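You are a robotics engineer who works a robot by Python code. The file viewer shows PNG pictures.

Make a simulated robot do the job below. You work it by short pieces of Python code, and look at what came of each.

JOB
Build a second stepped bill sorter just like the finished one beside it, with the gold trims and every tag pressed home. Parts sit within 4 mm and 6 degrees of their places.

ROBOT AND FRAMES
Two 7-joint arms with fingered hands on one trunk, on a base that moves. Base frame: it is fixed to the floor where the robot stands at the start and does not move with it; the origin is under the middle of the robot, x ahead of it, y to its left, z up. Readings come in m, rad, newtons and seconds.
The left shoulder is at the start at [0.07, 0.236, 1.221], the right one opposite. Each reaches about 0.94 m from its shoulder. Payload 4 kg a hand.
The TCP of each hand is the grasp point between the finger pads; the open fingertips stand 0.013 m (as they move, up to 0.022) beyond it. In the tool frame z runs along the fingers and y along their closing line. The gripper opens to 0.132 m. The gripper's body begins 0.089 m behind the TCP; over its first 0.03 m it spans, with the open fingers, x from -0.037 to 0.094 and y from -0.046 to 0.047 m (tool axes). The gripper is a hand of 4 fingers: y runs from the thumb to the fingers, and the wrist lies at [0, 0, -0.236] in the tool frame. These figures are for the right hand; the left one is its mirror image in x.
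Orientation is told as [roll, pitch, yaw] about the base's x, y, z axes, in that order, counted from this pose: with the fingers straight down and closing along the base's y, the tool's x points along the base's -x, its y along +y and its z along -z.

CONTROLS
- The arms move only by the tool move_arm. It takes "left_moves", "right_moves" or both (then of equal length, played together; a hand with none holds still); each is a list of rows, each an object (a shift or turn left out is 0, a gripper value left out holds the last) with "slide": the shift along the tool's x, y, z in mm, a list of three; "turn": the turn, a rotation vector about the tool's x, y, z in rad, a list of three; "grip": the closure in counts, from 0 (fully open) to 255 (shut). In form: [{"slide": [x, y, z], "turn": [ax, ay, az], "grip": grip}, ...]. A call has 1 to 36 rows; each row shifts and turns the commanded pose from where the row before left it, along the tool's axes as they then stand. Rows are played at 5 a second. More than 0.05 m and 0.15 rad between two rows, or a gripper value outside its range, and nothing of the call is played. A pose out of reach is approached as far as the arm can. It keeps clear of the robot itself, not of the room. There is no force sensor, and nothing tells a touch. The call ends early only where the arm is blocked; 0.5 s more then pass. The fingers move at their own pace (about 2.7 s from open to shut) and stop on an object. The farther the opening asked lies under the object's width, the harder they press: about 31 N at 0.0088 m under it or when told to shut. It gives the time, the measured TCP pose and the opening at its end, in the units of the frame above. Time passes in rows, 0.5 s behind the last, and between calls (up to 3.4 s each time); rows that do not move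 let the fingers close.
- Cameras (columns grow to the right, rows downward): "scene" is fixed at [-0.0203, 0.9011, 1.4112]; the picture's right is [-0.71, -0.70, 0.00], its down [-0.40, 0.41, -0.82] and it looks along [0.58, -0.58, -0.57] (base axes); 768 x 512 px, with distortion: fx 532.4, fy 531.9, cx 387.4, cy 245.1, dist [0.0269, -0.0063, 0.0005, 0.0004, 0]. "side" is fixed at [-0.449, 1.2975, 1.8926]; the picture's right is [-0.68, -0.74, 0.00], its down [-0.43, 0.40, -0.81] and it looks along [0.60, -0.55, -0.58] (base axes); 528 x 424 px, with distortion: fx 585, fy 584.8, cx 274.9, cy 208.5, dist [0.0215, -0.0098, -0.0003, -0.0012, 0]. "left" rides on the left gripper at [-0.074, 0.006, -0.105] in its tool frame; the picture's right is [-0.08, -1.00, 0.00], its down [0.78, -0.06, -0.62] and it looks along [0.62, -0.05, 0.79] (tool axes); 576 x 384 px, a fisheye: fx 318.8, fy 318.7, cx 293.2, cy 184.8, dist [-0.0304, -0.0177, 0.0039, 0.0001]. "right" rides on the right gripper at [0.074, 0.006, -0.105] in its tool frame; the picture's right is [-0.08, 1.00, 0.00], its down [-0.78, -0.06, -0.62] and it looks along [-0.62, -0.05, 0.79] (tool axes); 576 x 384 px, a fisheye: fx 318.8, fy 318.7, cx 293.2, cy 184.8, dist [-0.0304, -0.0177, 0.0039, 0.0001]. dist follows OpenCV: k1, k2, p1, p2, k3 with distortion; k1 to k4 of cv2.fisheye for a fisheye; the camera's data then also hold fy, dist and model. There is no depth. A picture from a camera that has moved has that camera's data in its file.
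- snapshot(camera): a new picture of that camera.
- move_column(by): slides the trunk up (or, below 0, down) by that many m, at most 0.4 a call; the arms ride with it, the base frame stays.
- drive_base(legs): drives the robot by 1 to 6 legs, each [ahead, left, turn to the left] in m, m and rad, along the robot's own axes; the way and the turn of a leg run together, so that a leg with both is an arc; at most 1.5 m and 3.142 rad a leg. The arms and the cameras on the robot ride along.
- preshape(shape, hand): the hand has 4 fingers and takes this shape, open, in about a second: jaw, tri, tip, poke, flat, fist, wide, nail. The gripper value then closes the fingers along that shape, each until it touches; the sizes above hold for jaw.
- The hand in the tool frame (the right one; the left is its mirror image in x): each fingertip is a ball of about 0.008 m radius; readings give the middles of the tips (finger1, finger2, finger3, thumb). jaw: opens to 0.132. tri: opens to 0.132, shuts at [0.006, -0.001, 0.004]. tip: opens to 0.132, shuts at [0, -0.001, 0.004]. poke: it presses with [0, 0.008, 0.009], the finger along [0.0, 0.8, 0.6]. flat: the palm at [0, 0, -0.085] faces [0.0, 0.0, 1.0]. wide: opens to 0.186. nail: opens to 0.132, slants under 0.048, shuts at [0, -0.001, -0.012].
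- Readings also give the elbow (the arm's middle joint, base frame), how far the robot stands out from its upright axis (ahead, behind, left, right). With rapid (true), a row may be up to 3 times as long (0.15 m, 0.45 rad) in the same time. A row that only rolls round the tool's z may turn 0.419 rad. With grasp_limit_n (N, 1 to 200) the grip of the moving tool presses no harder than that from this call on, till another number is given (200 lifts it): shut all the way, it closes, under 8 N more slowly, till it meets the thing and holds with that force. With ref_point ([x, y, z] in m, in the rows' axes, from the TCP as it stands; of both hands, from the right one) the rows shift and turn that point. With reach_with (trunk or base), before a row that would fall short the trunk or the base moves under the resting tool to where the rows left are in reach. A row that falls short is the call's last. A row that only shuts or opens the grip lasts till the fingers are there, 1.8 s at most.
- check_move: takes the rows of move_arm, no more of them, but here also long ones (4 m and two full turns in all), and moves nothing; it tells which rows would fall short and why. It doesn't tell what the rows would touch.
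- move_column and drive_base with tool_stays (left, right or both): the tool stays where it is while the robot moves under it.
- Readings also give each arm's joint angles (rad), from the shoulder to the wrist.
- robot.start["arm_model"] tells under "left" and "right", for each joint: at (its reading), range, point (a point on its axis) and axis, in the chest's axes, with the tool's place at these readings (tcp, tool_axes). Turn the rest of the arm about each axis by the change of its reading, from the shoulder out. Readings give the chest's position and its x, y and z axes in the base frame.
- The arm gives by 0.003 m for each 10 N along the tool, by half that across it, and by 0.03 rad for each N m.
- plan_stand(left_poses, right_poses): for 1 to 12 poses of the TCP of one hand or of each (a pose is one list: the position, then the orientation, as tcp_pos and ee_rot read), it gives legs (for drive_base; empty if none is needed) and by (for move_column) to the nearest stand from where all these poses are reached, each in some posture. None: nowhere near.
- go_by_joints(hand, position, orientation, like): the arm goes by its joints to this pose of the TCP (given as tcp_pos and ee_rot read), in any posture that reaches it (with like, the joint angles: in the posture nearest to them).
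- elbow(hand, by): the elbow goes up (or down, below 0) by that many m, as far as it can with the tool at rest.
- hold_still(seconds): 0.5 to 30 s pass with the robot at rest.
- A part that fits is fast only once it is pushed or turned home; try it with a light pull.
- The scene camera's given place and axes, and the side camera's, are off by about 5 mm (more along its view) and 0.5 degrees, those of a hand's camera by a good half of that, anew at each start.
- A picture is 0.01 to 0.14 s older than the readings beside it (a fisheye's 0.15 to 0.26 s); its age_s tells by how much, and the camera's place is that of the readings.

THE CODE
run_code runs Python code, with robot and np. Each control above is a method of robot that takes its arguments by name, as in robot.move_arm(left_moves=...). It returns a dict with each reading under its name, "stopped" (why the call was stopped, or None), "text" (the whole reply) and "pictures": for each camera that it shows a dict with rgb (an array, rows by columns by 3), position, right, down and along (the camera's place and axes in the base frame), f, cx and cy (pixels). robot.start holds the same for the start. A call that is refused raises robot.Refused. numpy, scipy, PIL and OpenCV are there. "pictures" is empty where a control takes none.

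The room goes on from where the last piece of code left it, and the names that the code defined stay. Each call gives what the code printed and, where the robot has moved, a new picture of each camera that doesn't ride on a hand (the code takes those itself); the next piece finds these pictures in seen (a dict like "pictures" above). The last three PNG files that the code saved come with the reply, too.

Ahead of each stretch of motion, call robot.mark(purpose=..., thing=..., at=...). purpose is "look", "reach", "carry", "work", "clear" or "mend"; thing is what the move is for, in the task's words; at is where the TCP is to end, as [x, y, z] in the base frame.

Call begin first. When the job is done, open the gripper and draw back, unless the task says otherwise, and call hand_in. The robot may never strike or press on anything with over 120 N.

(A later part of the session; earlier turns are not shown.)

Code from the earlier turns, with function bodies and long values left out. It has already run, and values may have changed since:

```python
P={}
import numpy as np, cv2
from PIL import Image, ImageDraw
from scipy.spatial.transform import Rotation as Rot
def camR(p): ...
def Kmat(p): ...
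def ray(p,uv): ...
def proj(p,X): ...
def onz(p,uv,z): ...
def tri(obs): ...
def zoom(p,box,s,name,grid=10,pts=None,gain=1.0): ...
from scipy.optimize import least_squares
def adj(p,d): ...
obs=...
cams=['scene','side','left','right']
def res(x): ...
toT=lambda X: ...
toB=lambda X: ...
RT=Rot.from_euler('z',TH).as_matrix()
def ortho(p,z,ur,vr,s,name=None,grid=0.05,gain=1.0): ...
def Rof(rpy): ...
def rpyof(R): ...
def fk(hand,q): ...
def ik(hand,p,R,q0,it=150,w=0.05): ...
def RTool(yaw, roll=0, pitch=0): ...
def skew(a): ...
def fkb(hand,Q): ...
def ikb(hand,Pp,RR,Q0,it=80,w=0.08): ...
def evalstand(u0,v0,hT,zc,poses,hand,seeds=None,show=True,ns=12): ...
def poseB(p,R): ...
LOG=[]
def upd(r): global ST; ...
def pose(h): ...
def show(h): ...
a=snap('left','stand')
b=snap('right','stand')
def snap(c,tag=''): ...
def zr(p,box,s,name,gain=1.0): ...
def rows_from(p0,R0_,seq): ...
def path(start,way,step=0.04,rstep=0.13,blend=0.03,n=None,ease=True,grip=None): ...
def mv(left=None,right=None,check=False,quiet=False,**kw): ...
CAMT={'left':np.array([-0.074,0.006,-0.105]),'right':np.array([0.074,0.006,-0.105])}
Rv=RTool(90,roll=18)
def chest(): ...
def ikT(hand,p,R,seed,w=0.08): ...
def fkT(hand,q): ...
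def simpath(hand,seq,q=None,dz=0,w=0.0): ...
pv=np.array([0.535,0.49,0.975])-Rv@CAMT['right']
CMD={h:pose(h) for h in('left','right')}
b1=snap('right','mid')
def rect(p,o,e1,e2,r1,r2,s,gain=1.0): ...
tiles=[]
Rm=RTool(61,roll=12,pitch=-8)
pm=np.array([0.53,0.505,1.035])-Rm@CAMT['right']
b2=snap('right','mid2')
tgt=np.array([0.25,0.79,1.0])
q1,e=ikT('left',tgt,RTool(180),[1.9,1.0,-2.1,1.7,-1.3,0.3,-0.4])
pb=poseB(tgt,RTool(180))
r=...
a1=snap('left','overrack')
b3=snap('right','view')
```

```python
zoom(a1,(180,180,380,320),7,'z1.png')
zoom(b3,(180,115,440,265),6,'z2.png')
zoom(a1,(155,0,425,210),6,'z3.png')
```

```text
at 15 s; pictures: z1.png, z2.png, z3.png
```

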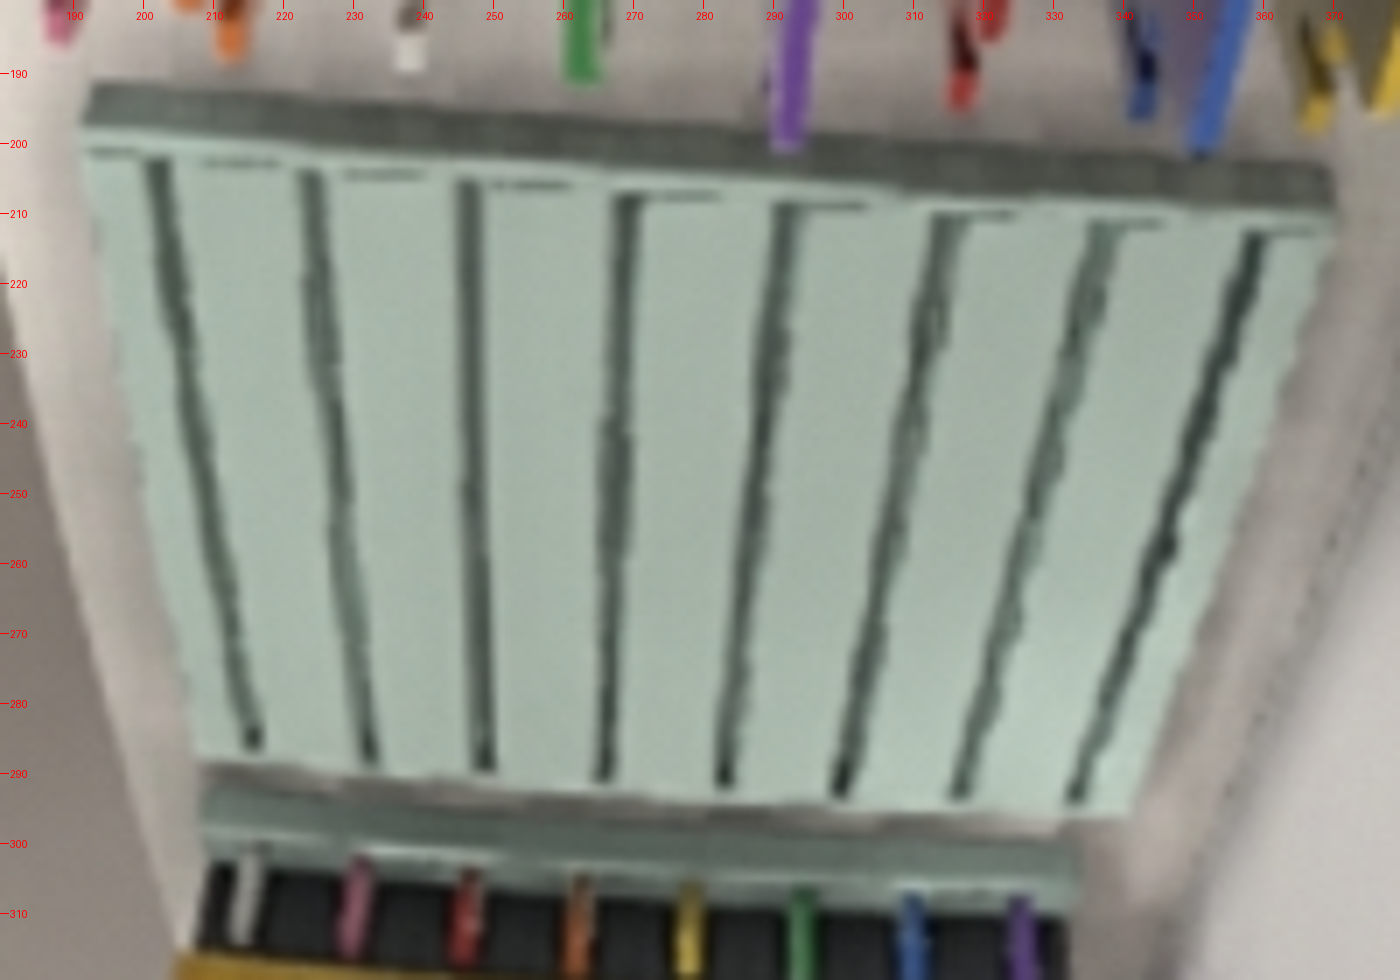

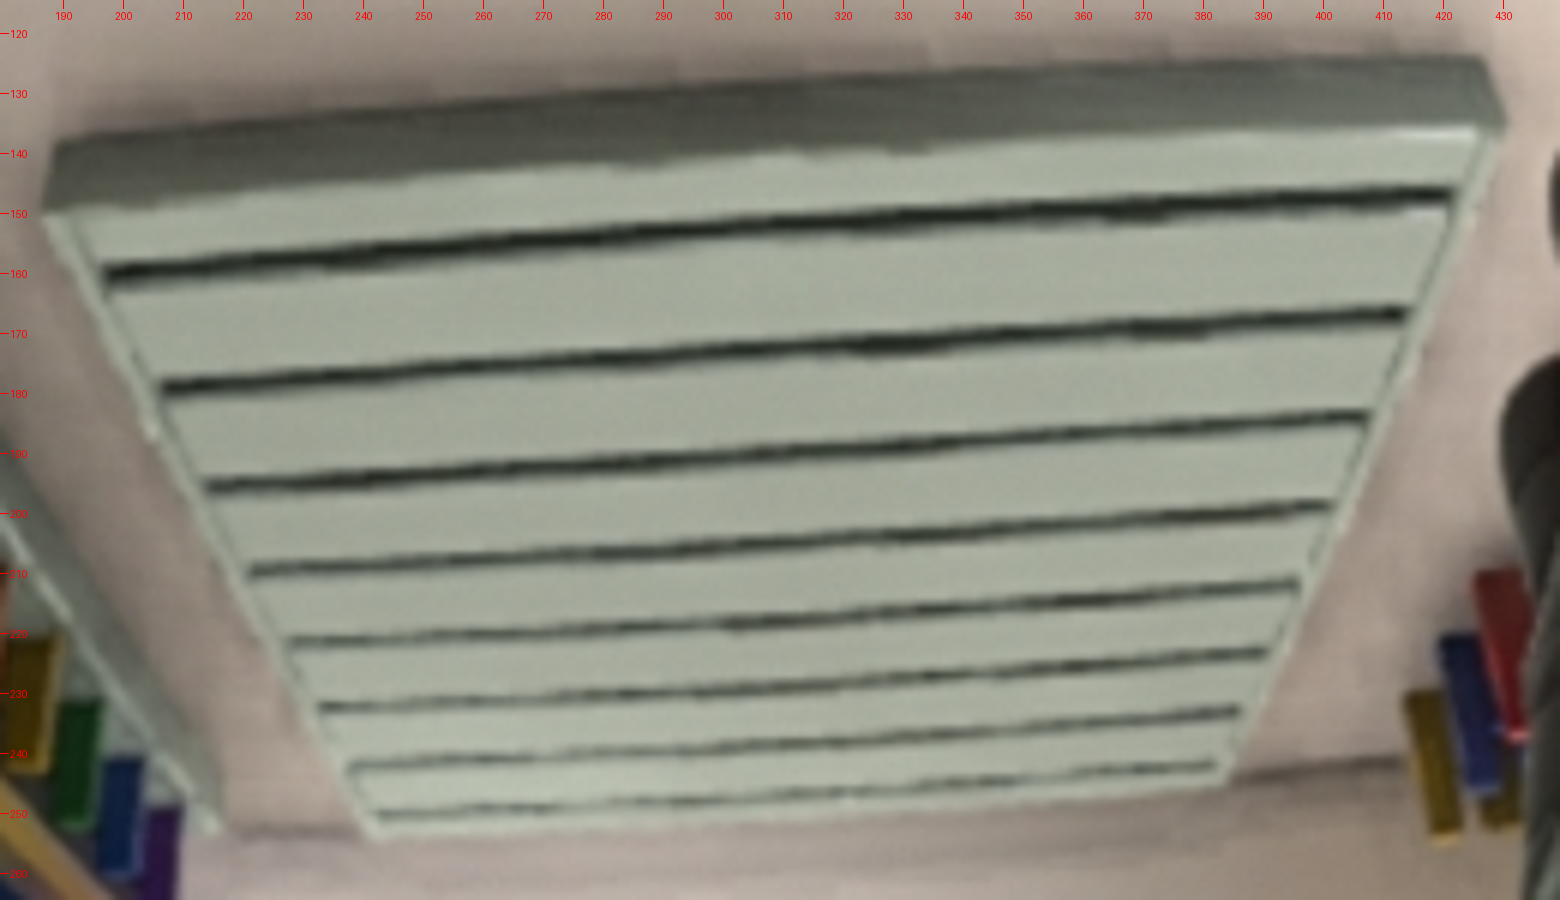

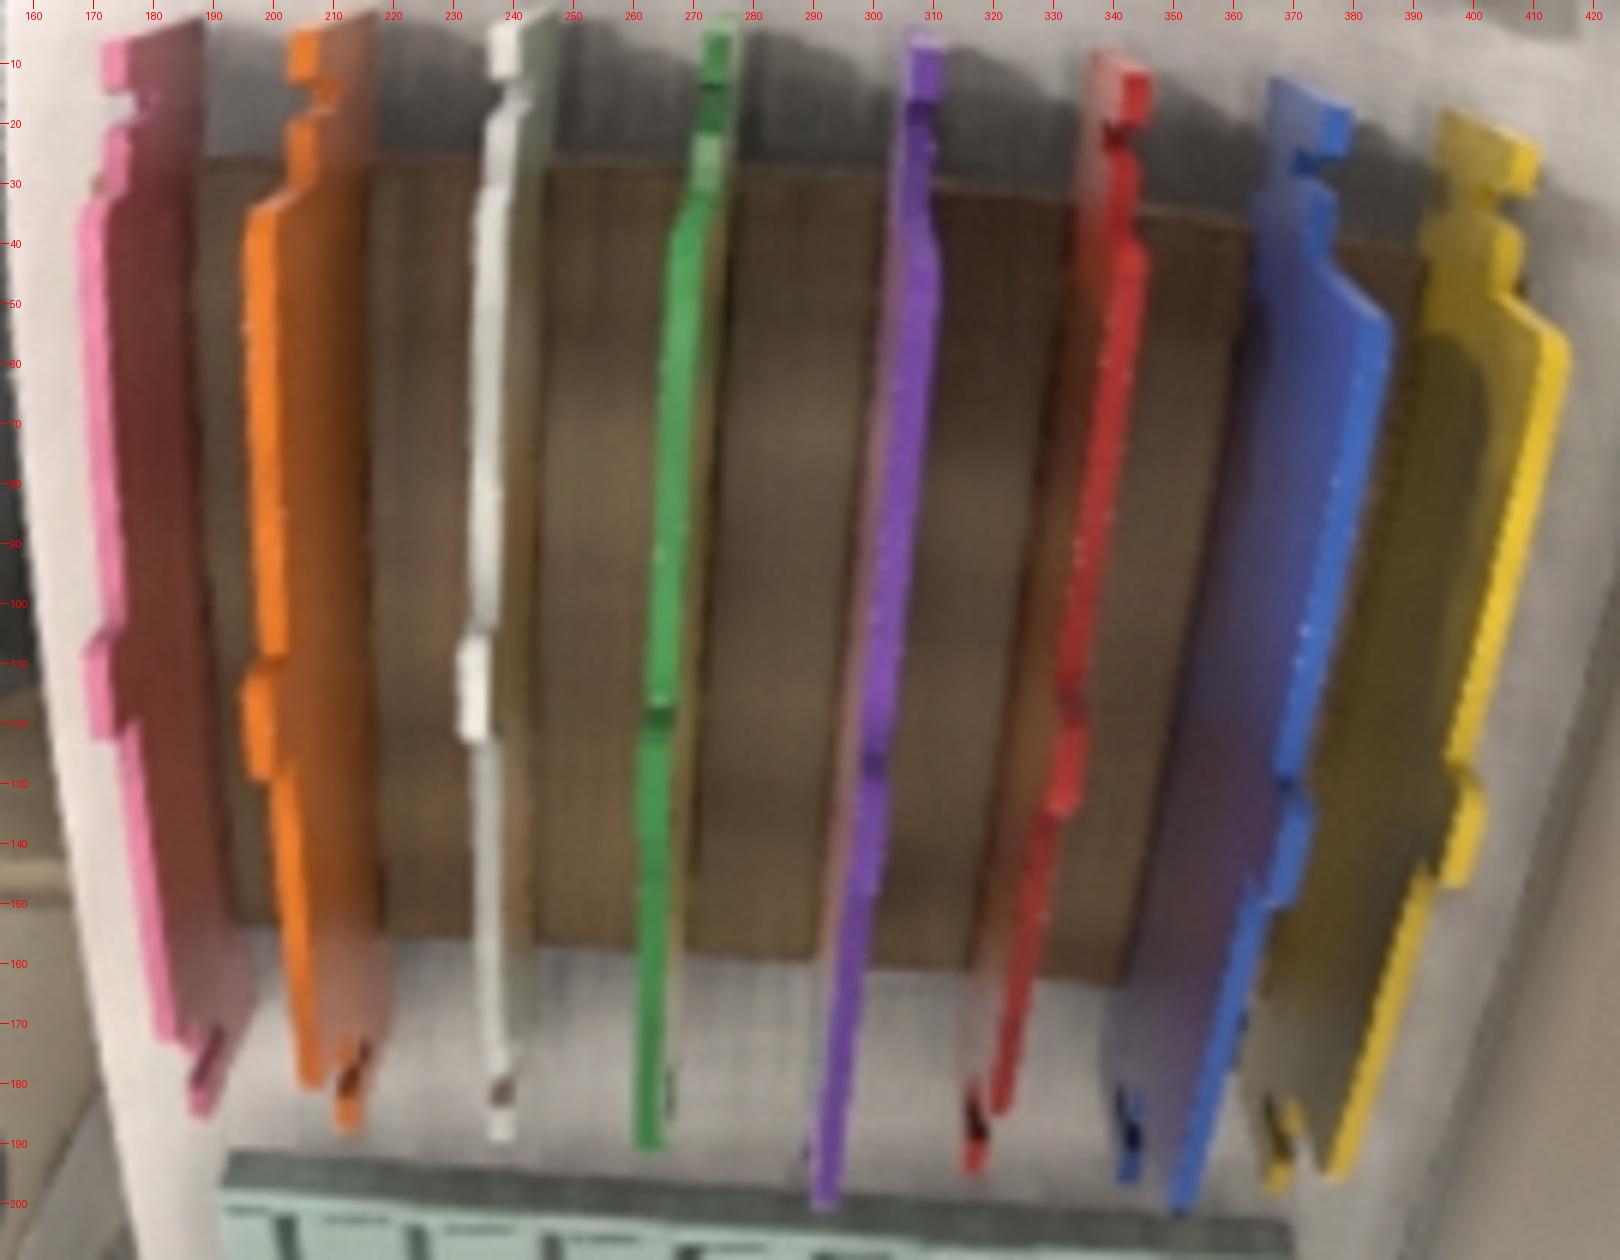

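```python
from scipy.ndimage import map_coordinates, gaussian_filter
CAMR={'left':np.array([[-0.0772,-0.997,0],[0.785,-0.0607,-0.6165],[0.6146,-0.0477,0.7874]]),'right':np.array([[-0.0772,0.997,0],[-0.785,-0.0607,-0.6165],[-0.6146,-0.0477,0.7874]])}
for h in CAMR:
    u_,s_,vt=np.linalg.svd(CAMR[h]); CAMR[h]=u_@vt
MOUNT={c:np.zeros(6) for c in cams}; NOISE={}
def cam(p,m=None,n=None):
    """camera in table axes with mount correction (camera axes) and per-picture correction"""
    m=MOUNT[p['cam']] if m is None else m
    n=NOISE.get(p['id'],np.zeros(6)) if n is None else n
    if '_R' not in p: p['_R']=camR(p)@RT; p['_p']=toT(p['position'])
    R=p['_R']; d=m+n
    q={k:p[k] for k in('f','fy','cx','cy','dist','model','rgb')}
    q['position']=p['_p']+d[:3]@R; R2=Rot.from_rotvec(d[3:]).as_matrix().T@R
    q['right'],q['down'],q['along']=R2; return q
def toolpose(p,n=None):
    """tool pose (table axes) that belongs to a hand picture"""
    q=cam(p,m=np.zeros(6),n=n); R=camR(q).T@CAMR[p['cam']]
    return q['position']-R@CAMT[p['cam']],R
def gray(p):
    if '_g' not in p: p['_g']=p['rgb'].astype(float).mean(2)
    return p['_g']
def samp(g,uv): return map_coordinates(g,[uv[...,1],uv[...,0]],order=1,mode='nearest')
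def lineobs(p,A,B,n=10,w=4.0,kind='dark',g=None,pol=0,minc=15,along=3):
    """find a thin dark line or an edge near the projected segment; returns (fraction, pixel, normal)"""
    c=cam(p); g=gray(p) if g is None else g; out=[]
    for f in (np.arange(n)+.5)/n:
        X=A+(B-A)*f; uv=proj(c,[X,X+(B-A)*0.01]); t=uv[1]-uv[0]; t/=np.linalg.norm(t); nn=np.array([-t[1],t[0]])
        if not(w+2<uv[0,0]<g.shape[1]-w-2 and 4<uv[0,1]<g.shape[0]-4): continue
        xs=np.arange(-w,w+.01,0.25); al=np.arange(-along,along+.01,1.0)
        pr=samp(g,uv[0]+xs[:,None,None]*nn+al[None,:,None]*t).mean(1)
        if kind=='dark':
            i=np.argmin(pr); 
            if i<3 or i>len(xs)-4: continue
            lo=pr[i]; hi=min(pr[:i].max(),pr[i:].max())
            if hi-lo<minc: continue
            th=hi-0.4*(hi-lo); l=i; r_=i
            while pr[l]<th: l-=1
            while pr[r_]<th: r_+=1
            xl=np.interp(th,[pr[l+1],pr[l]],[xs[l+1],xs[l]]); xr=np.interp(th,[pr[r_-1],pr[r_]],[xs[r_-1],xs[r_]])
            out.append((f,uv[0]+nn*(xl+xr)/2,nn,xr-xl))
        else:
            d=np.gradient(gaussian_filter(pr,1.5),xs); d=abs(d) if pol==0 else d*pol
            i=np.argmax(d)
            if i<2 or i>len(xs)-3 or d[i]<minc/2.5: continue
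            lo=max(i-4,0); hi=min(i+5,len(xs)); ww=np.maximum(d[lo:hi]-0.5*d[i],0)
            out.append((f,uv[0]+nn*(ww@xs[lo:hi]/ww.sum()),nn,d[i]))
    return out
def basept(B,x,y,z=0):
    c,s=np.cos(B[2]),np.sin(B[2]); x=np.asarray(x,float); y=np.asarray(y,float)
    return np.stack([B[0]+c*x-s*y,B[1]+s*x+c*y,B[3]+z+0*x+0*y],-1)
# B: uc, vc, yaw, ztop, pitch, slot half length, base half length, base half depth
BP=np.array([0.530,0.786,0,0.8125,0.028,0.094,0.099,0.113])
for p in LOG: print(p['id'],p['cam'],p['tag'])
zoom(b,(225,0,435,195),6,'z1.png'); zoom(b1,(205,40,425,230),6,'z2.png'); zoom(b2,(180,20,440,260),5,'z3.png')
```

```text
0 scene start
1 side start
2 left start
3 right start
4 left stand
5 right stand
6 scene stand
7 side stand
8 right mid
9 right mid2
10 left overrack
11 right view
12 scene 
13 side
at 15 s; pictures: z1.png, z2.png, z3.png
```

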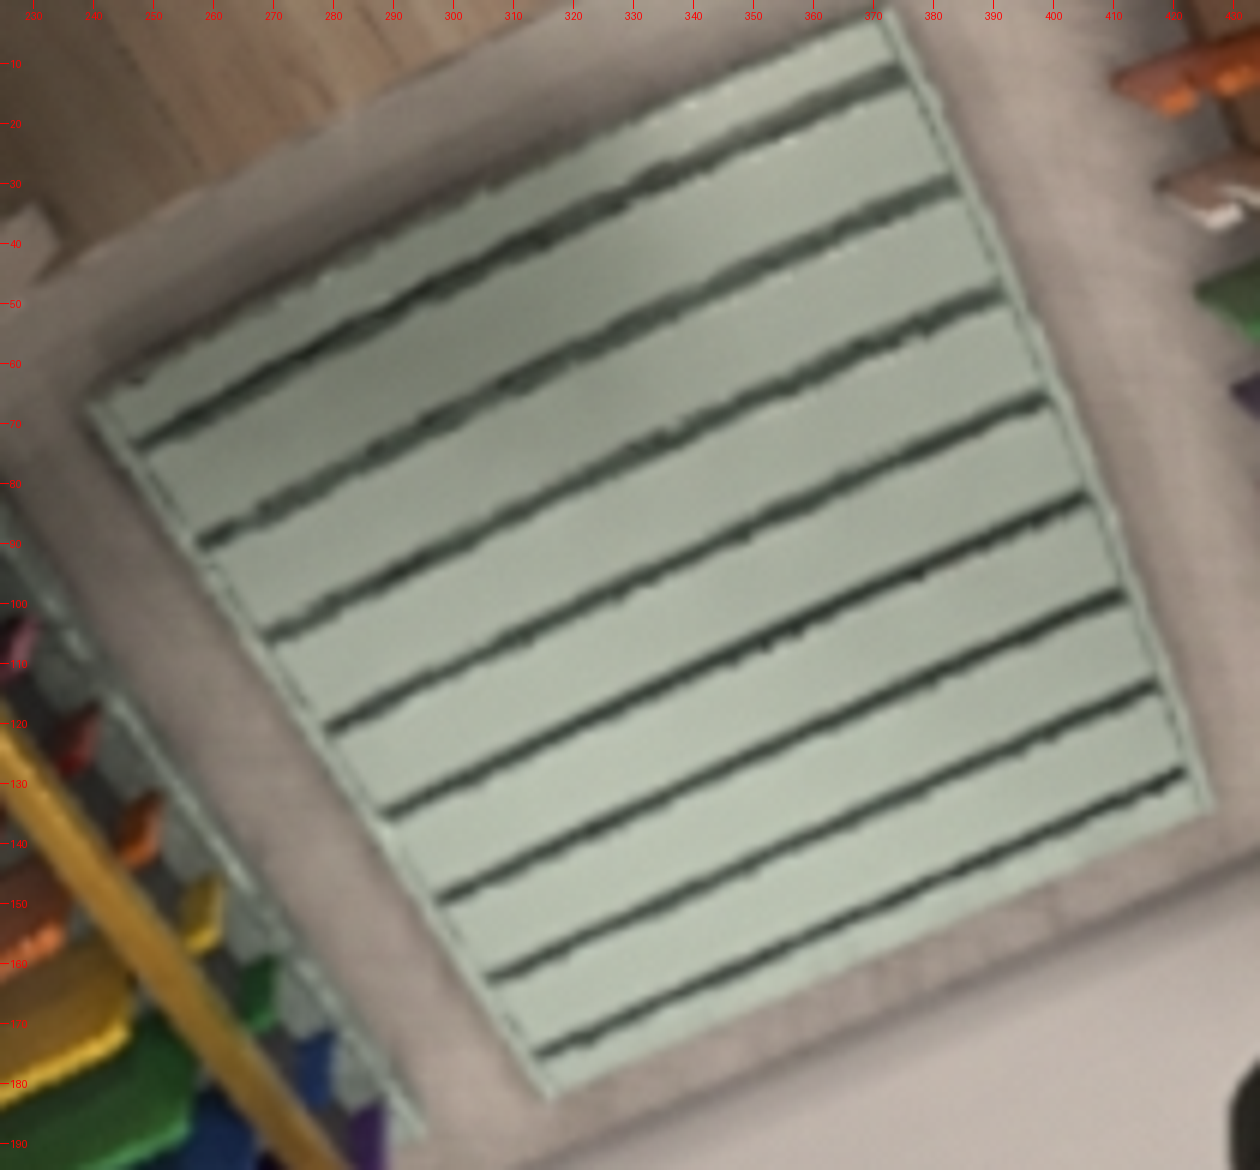

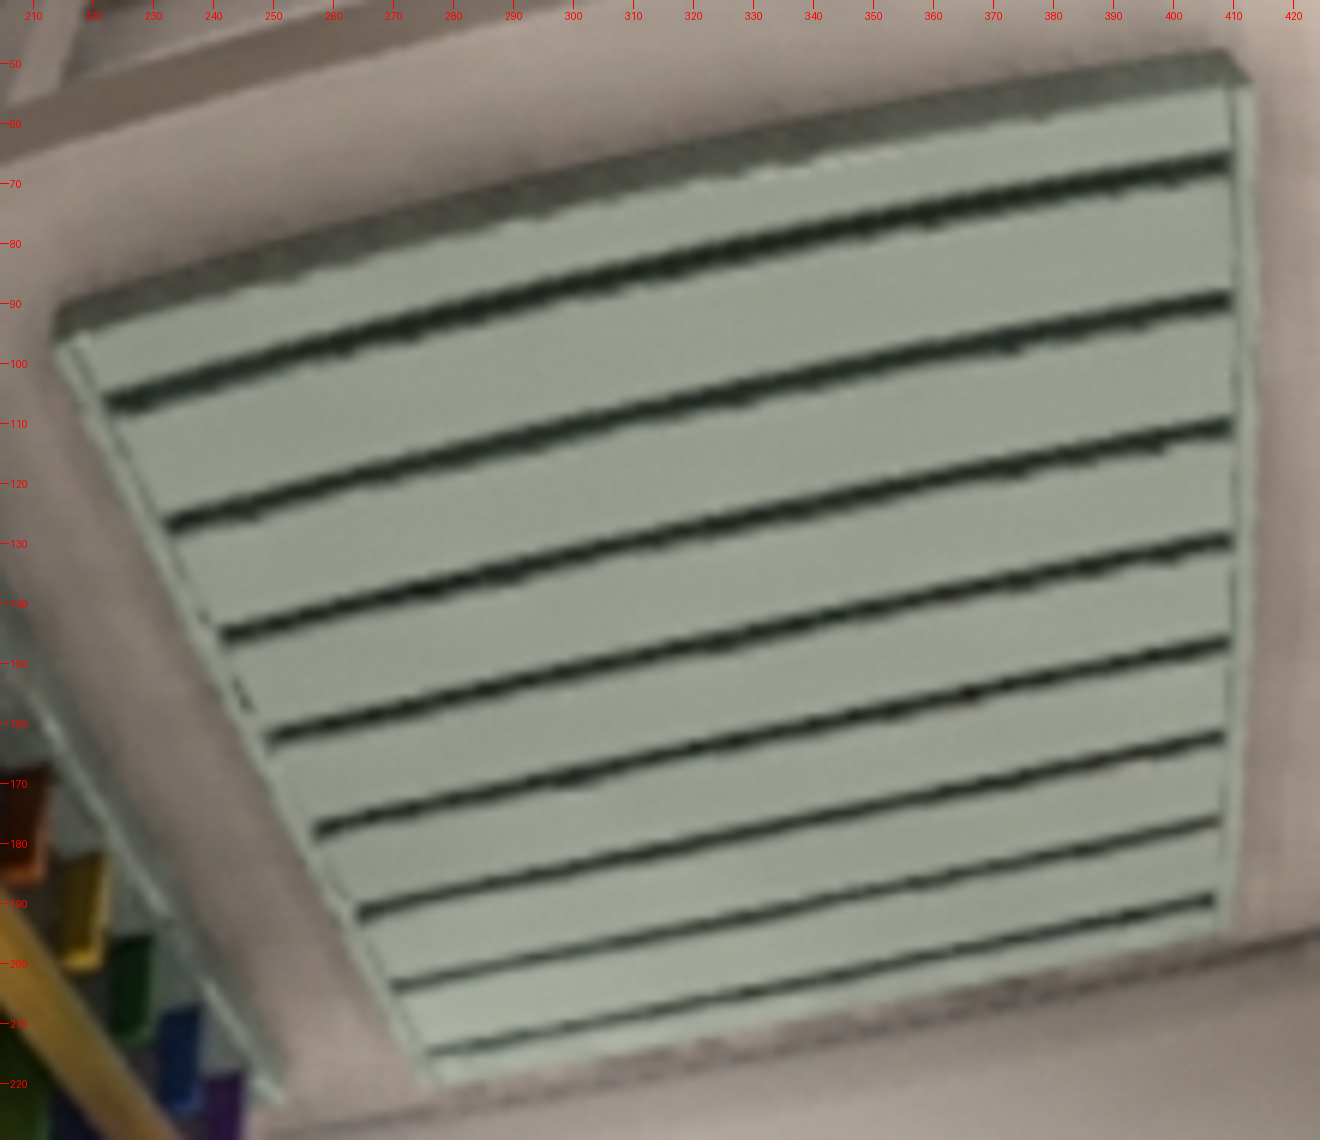

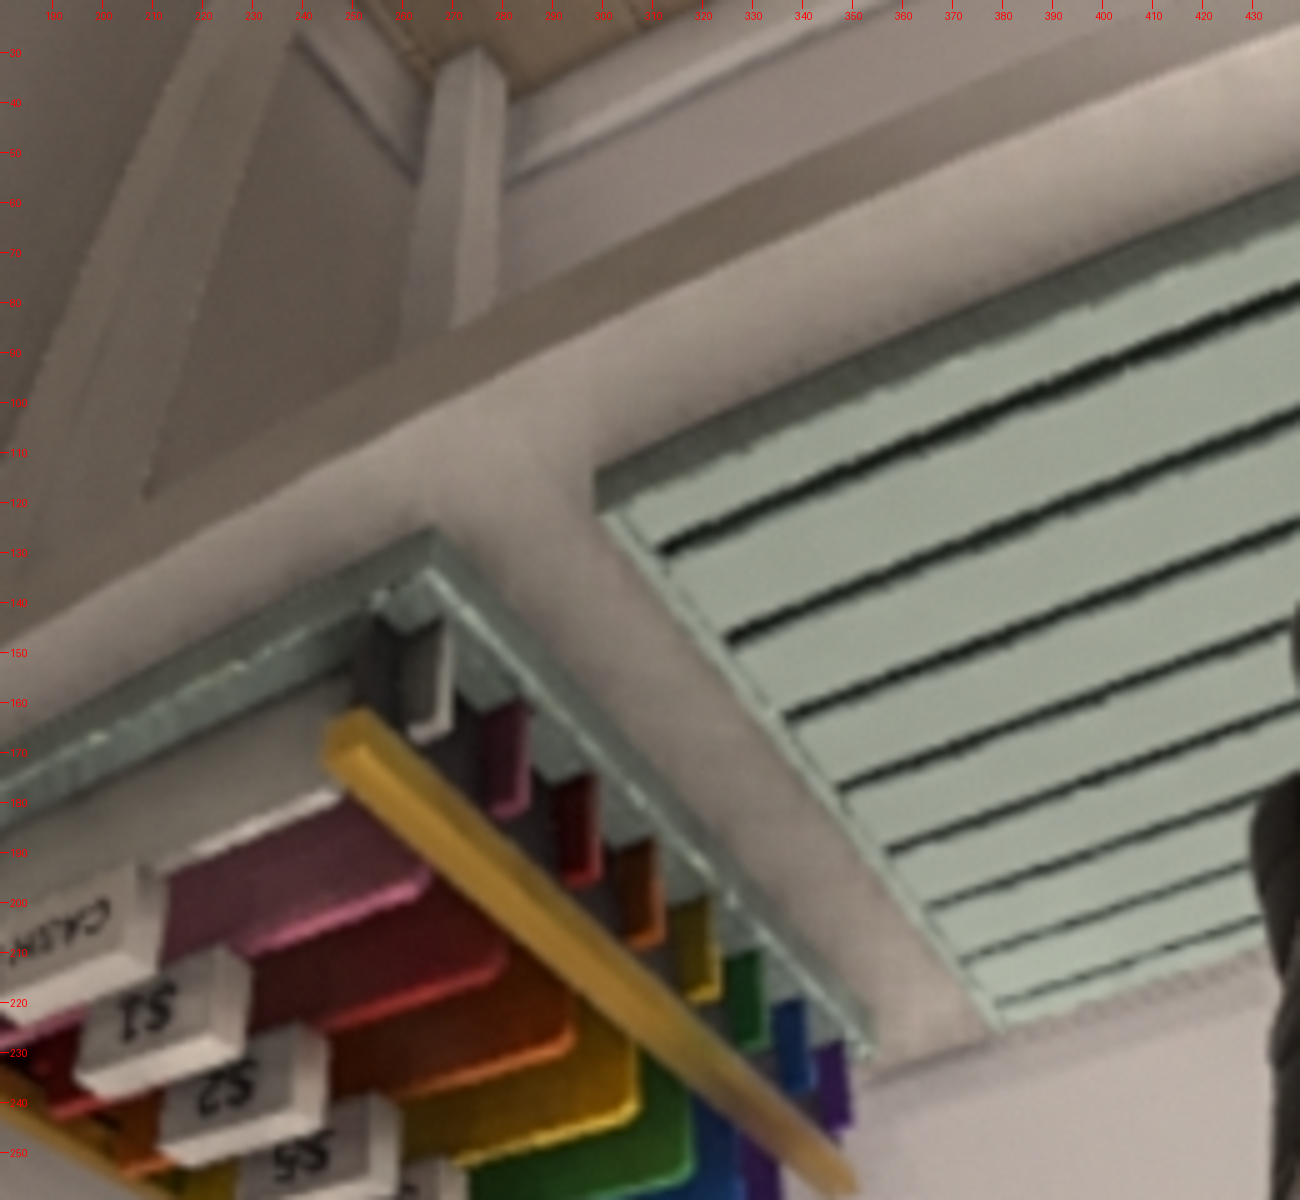

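```python
ENDS={5:{1:[(246,74.3),(257,90.8),(268,106.6),(278.3,121.8),(288,136),(297,150),(305.5,163),(313.5,175.5)],-1:[(375.3,11),(383.8,29.7),(391.8,47.7),(399.3,65.5),(405.8,82.3),(412,98.2),(417.5,113.5),(422,127.8)]},
8:{1:[(221.5,107.3),(231.7,127.3),(241,145.5),(249,162.7),(256.7,178),(263.7,192),(269.7,204),(275.3,215)],-1:[(409.5,66),(409.7,89.2),(409.5,110.3),(409.5,129.3),(409.3,146.3),(408.3,162),(407.8,176),(407,189.3)]},
9:{1:[(311,130.3),(324.3,147.7),(336.3,163.3),(347,177.5),(356.5,190),(364.5,201.5),(371.5,212),(378.5,221)]},
11:{1:[(196.7,160.5),(206,179.3),(213.8,195.7),(220.7,209.7),(227.3,221.7),(232.7,232.3),(237.5,242.3),(242,250.5)],-1:[(421.5,146.7),(414,166.5),(407.5,183.7),(401.5,198.5),(396,211.7),(390.5,223),(386.3,232.7),(382.3,242)]},
10:{-1:[(201.8,202),(223.7,203.5),(246.3,205),(269.3,206.8),(292,208.3),(315,209.8),(337.3,211),(358.8,212.5)],1:[(215.7,286.8),(232.5,288.7),(248.8,290),(265.5,291.3),(283,292.3),(299.5,293.7),(316.3,294),(333,294.5)]},
0:{1:[(323.3,176.3),(311.6,177.3),(300,178.3),(288.1,179.3),(276.3,180.4),(264.4,181.3),(252.3,182.3),(240.2,183.3)],-1:[(329.6,217.2),(316,218.5),(302.8,219.7),None,None,None,None,(235,226.3)]},
3:{1:[(371,248.5),(381,252.5),(390.3,256.5),(399,260)]},
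1:{1:[(240.5,167.5),(232.5,167.8),(224.5,168.5),(216.5,169.3),(208.3,169.5),(200.2,170.4),(192.2,171),(183.7,171.8)]}}
cid={'scene':0,'side':1,'left':2,'right':3}
PTS={n:[(cid[c],uv) for c,uv in o] for n,o in obs.items() if n not in('s0','s1','s3','bff','tabcorner','pinkear')}
PTS['matcorner'].append((4,(202,119))); PTS['tube1'].append((4,(176,183))); PTS['teal'].append((4,(174.3,213.5))); PTS['gold1'].append((4,(234.5,221)))
PTS['trim2'].append((4,(193.5,106))); PTS['trim1'].append((4,(211.8,83.3))); PTS['shelfcorner'].append((4,(260,87)))
PTS['tnf'].append((9,(248.5,167))); PTS['tnb'].append((9,(348.5,255)))
LINES={}
def runBA(ids,verbose=True,sn=(0.0004,0.0008)):
    global BP,LM
    hid=[i for i in ids if LOG[i]['cam'] in('left','right')]; names=list(PTS)
    X0=np.array([tri([(cam(LOG[i]),uv) for i,uv in PTS[n]])[0] for n in names])
    def unpack(x):
        M={c:x[6*i:6*i+6] for i,c in enumerate(cams)}; N={i:x[24+6*k:30+6*k] for k,i in enumerate(hid)}; o=24+6*len(hid)
        return M,N,x[o:o+6],x[o+6:].reshape(-1,3)
    def res(x,rep=False):
        M,N,B,X=unpack(x); cs={i:cam(LOG[i],M[LOG[i]['cam']],N.get(i,np.zeros(6))) for i in ids}; r=[]
        for i,e in ENDS.items():
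            rr=[]
            for sg,l in e.items():
                ks=[k for k,q in enumerate(l) if q]; rr.append((proj(cs[i],basept(B,sg*B[5]+0*np.array(ks),(np.array(ks)-3.5)*B[4]))-[l[k] for k in ks]).ravel())
            rr=np.concatenate(rr); r.append(rr/0.5)
            if rep: print('ends',i,round(rr.std(),2))
        for i,(xs,ks,uv,nn) in LINES.items():
            rr=((proj(cs[i],basept(B,xs,(ks-3.5)*B[4]))-uv)*nn).sum(1); r.append(rr/0.5)
            if rep: print('lines',i,len(rr),round(rr.mean(),2),round(rr.std(),2))
        for n,Xi in zip(names,X):
            rr=np.concatenate([proj(cs[i],Xi)[0]-uv for i,uv in PTS[n]]); r.append(rr/0.7)
            if rep: print(n,np.round(Xi,4),np.round(rr,1))
        for c in cams:
            s=1 if c in('scene','side') else .55; r.append(M[c][:3]/(0.005*s)); r.append(M[c][3:]/(0.008*s))
        for i in hid: r.append(N[i][:3]/sn[0]); r.append(N[i][3:]/sn[1])
        return np.concatenate(r)
    x0=np.r_[np.concatenate([MOUNT[c] for c in cams]),np.concatenate([NOISE.get(i,np.zeros(6)) for i in hid]),BP[:6],X0.ravel()]
    sol=least_squares(res,x0,loss='soft_l1',f_scale=1.5,x_scale=0.001)
    M,N,B,X=unpack(sol.x); MOUNT.update(M); NOISE.update(N); BP[:6]=B; LM=dict(zip(names,X))
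    if verbose:
        res(sol.x,True); sd=np.sqrt(np.diag(np.linalg.inv(sol.jac.T@sol.jac))); sM,sN,sB,_=unpack(sd)
        for c in cams: print(c,np.round(M[c]*1000,2),'+-',np.round(sM[c]*1000,2))
        for i in hid: print(i,np.round(N[i]*1000,2))
        print('BP',np.round(B*1000,2),'+-',np.round(sB*1000,2))
def slotlines(i,ks=range(8),xr=(-0.085,0.085),n=10,w=4,minc=25):
    p=LOG[i]; xs=[];kk=[];uv=[];nn=[];wd=[]
    for k in ks:
        A,B_=basept(BP,xr[0],(k-3.5)*BP[4]),basept(BP,xr[1],(k-3.5)*BP[4])
        for f,q,n_,w_ in lineobs(p,A,B_,n=n,w=w,minc=minc):
            xs.append(xr[0]+f*(xr[1]-xr[0])); kk.append(k); uv.append(q); nn.append(n_); wd.append(w_)
    return np.array(xs),np.array(kk),np.array(uv),np.array(nn)
ids=[0,1,2,3,4,5,8,9,10,11]
runBA(ids,False)
for i in (5,8,10,11): LINES[i]=slotlines(i)
LINES[9]=slotlines(9,xr=(0.03,0.085),n=4); LINES[0]=slotlines(0,xr=(-0.03,0.085),n=6); LINES[1]=slotlines(1,xr=(-0.04,0.085),n=5,w=3)
runBA(ids)
```

```text
ends 5 0.38
ends 8 0.28
ends 9 0.42
ends 11 0.27
ends 10 0.19
ends 0 0.11
ends 3 0.14
ends 1 0.16
lines 5 80 0.0 0.16
lines 8 80 0.03 0.12
lines 10 80 0.0 0.15
lines 11 80 0.03 0.15
lines 9 32 0.06 0.15
lines 0 48 -0.01 0.08
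lines 1 40 -0.03 0.09
tnf [0.6839 0.6633 0.8515] [ 0.   0.3  0.3 -0.3  0.5 -0.4 -0.2  0.2]
tnb [0.6875 0.8924 0.8495] [ 0.1  0.5 -0.   0.4 -1.   0.1  0.3  0.5]
tff [0.8546 0.6618 0.8507] [-0.2  0.4  0.4 -0.4  0.   0.1]
shelfcorner [0.0702 0.6486 0.7988] [-0.1 -0.3  0.3  0.6 -0.2  0.4 -0.2  0.1]
standcorner [0.0496 0.6695 0.8024] [-0.3 -0.2  0.2  0.2 -0.1 -0.2]
trim1 [0.0174 0.6799 0.8051] [-0.  -0.1  0.1  0.7  0.4  0.1  0.3  0.1]
trim2 [-0.0207  0.6623  0.8058] [ 0.  -0.2  0.1  0.2  0.   0.1 -0.  -0.2]
matcorner [-0.0215  0.6391  0.8031] [ 0.4 -0.2 -0.3  0.5  0.1 -0.5 -0.4  0.2]
tube1 [-0.0574  0.6048  0.8869] [ 0.   0.2 -0.  -0.3  0.2 -0.2 -0.3  0.1]
tube2 [-0.1222  0.6053  0.8877] [ 0.3  0.3 -0.1 -0.7 -0.1 -0.1]
teal [-0.122   0.5354  0.8501] [ 0.3  0.1  0.  -0.2 -0.2 -0.3  0.   0.1]
gold1 [-0.0575  0.4643  0.8207] [-0.4  0.3 -0.   0.1  0.3 -0.  -0.1  0.4]
scene [ -0.92   1.85  -2.64   2.02 -11.22   7.26] +- [2.54 2.67 2.82 2.38 2.59 3.11]
side [-0.22  2.09 -4.99  1.12  4.13  8.83] +- [4.05 4.06 4.53 2.31 2.27 3.75]
left [-0.67 -0.49  1.79 -3.21 -4.16  0.4 ] +- [1.15 1.48 1.5  2.38 2.67 2.29]
right [-0.69  1.67 -5.18  1.28  2.55  1.98] +- [1.16 1.67 1.65 1.3  2.09 1.51]
2 [ 0.11 -0.28 -0.08  0.4   0.12  0.14]
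3 [-0.19 -0.05  0.11  0.27 -0.74  0.22]
4 [-0.16  0.18 -0.05 -0.33 -0.29 -0.1 ]
5 [-0.45  0.18 -0.2  -1.08 -0.16 -0.8 ]
8 [ 0.57  0.9   1.48 -0.24  0.27  0.43]
9 [ 0.2  -1.44 -0.3   0.67  1.1  -0.75]
10 [ 0.04  0.07  0.16 -0.15  0.05 -0.03]
11 [-0.08 -0.03 -0.31  0.23 -0.21  0.93]
BP [534.24 783.91 -12.36 815.67  28.09  95.99] +- [1.01 0.89 2.1  1.82 0.07 0.24]
at 15 s; pictures: none, as the robot has not moved
```

```python
def rectT(p,o,e1,e2,r1,r2,s,gain=1.0,grid=0.01,name=None,lines=None):
    a_=np.arange(r1[0],r1[1],1/s); b_=np.arange(r2[1],r2[0],-1/s); A,B=np.meshgrid(a_,b_)
    X=np.array(o)+A.reshape(-1,1)*np.array(e1)+B.reshape(-1,1)*np.array(e2)
    uv=proj(cam(p),X).astype(np.float32)
    im=cv2.remap(p['rgb'],uv[:,0].reshape(A.shape),uv[:,1].reshape(A.shape),cv2.INTER_CUBIC)
    I=Image.fromarray(np.clip(im*gain,0,255).astype(np.uint8)); d=ImageDraw.Draw(I)
    if grid:
        for u in np.arange(np.ceil(r1[0]/grid)*grid,r1[1],grid):
            x=(u-r1[0])*s; d.line([x,0,x,6],fill=(255,0,0)); d.text((x-8,7),f'{u*1000:.0f}',fill=(255,0,0))
            for v in np.arange(np.ceil(r2[0]/grid)*grid,r2[1],grid):
                y=(r2[1]-v)*s; d.point([(x,y),(x+1,y),(x,y+1),(x-1,y),(x,y-1)],fill=(0,255,255))
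        for v in np.arange(np.ceil(r2[0]/grid)*grid,r2[1],grid):
            y=(r2[1]-v)*s; d.line([0,y,6,y],fill=(255,0,0)); d.text((8,y-5),f'{v*1000:.0f}',fill=(255,0,0))
    if lines:
        for L in lines: d.line([((u-r1[0])*s,(r2[1]-v)*s) for u,v in L],fill=(255,0,0))
    if name: I.save(name)
    return I
def vst(ims,name): 
    W=max(i.width for i in ims); I=Image.new('RGB',(W,sum(i.height for i in ims))); y=0
    for i in ims: I.paste(i,(0,y)); y+=i.height
    I.save(name)
def hst(ims,name=None): 
    H=max(i.height for i in ims); I=Image.new('RGB',(sum(i.width for i in ims),H)); x=0
    for i in ims: I.paste(i,(x,0)); x+=i.width
    if name: I.save(name)
    return I
ex,ey,ez=np.eye(3)
vst([rectT(b1,(0,0.680,0),ex,ez,(0.18,0.42),(0.79,0.89),5500,1.2),rectT(b3,(0,0.680,0),ex,ez,(0.18,0.42),(0.79,0.89),5500,1.2),rectT(b,(0,0.765,0),ex,ez,(0.18,0.42),(0.79,0.90),5500,1.2)],'z1.png')
vst([rectT(q,(0,0.676,0),ex,ez,(0.65,0.89),(0.79,0.89),5500,1.2) for q in (b1,b2,b3)],'z2.png')
rectT(a1,(0,0,0.805),ex,ey,(0.18,0.66),(0.64,0.96),3000,name='z3.png',grid=0.02)
```

```text
at 15 s; pictures: z1.png, z2.png, z3.png
```

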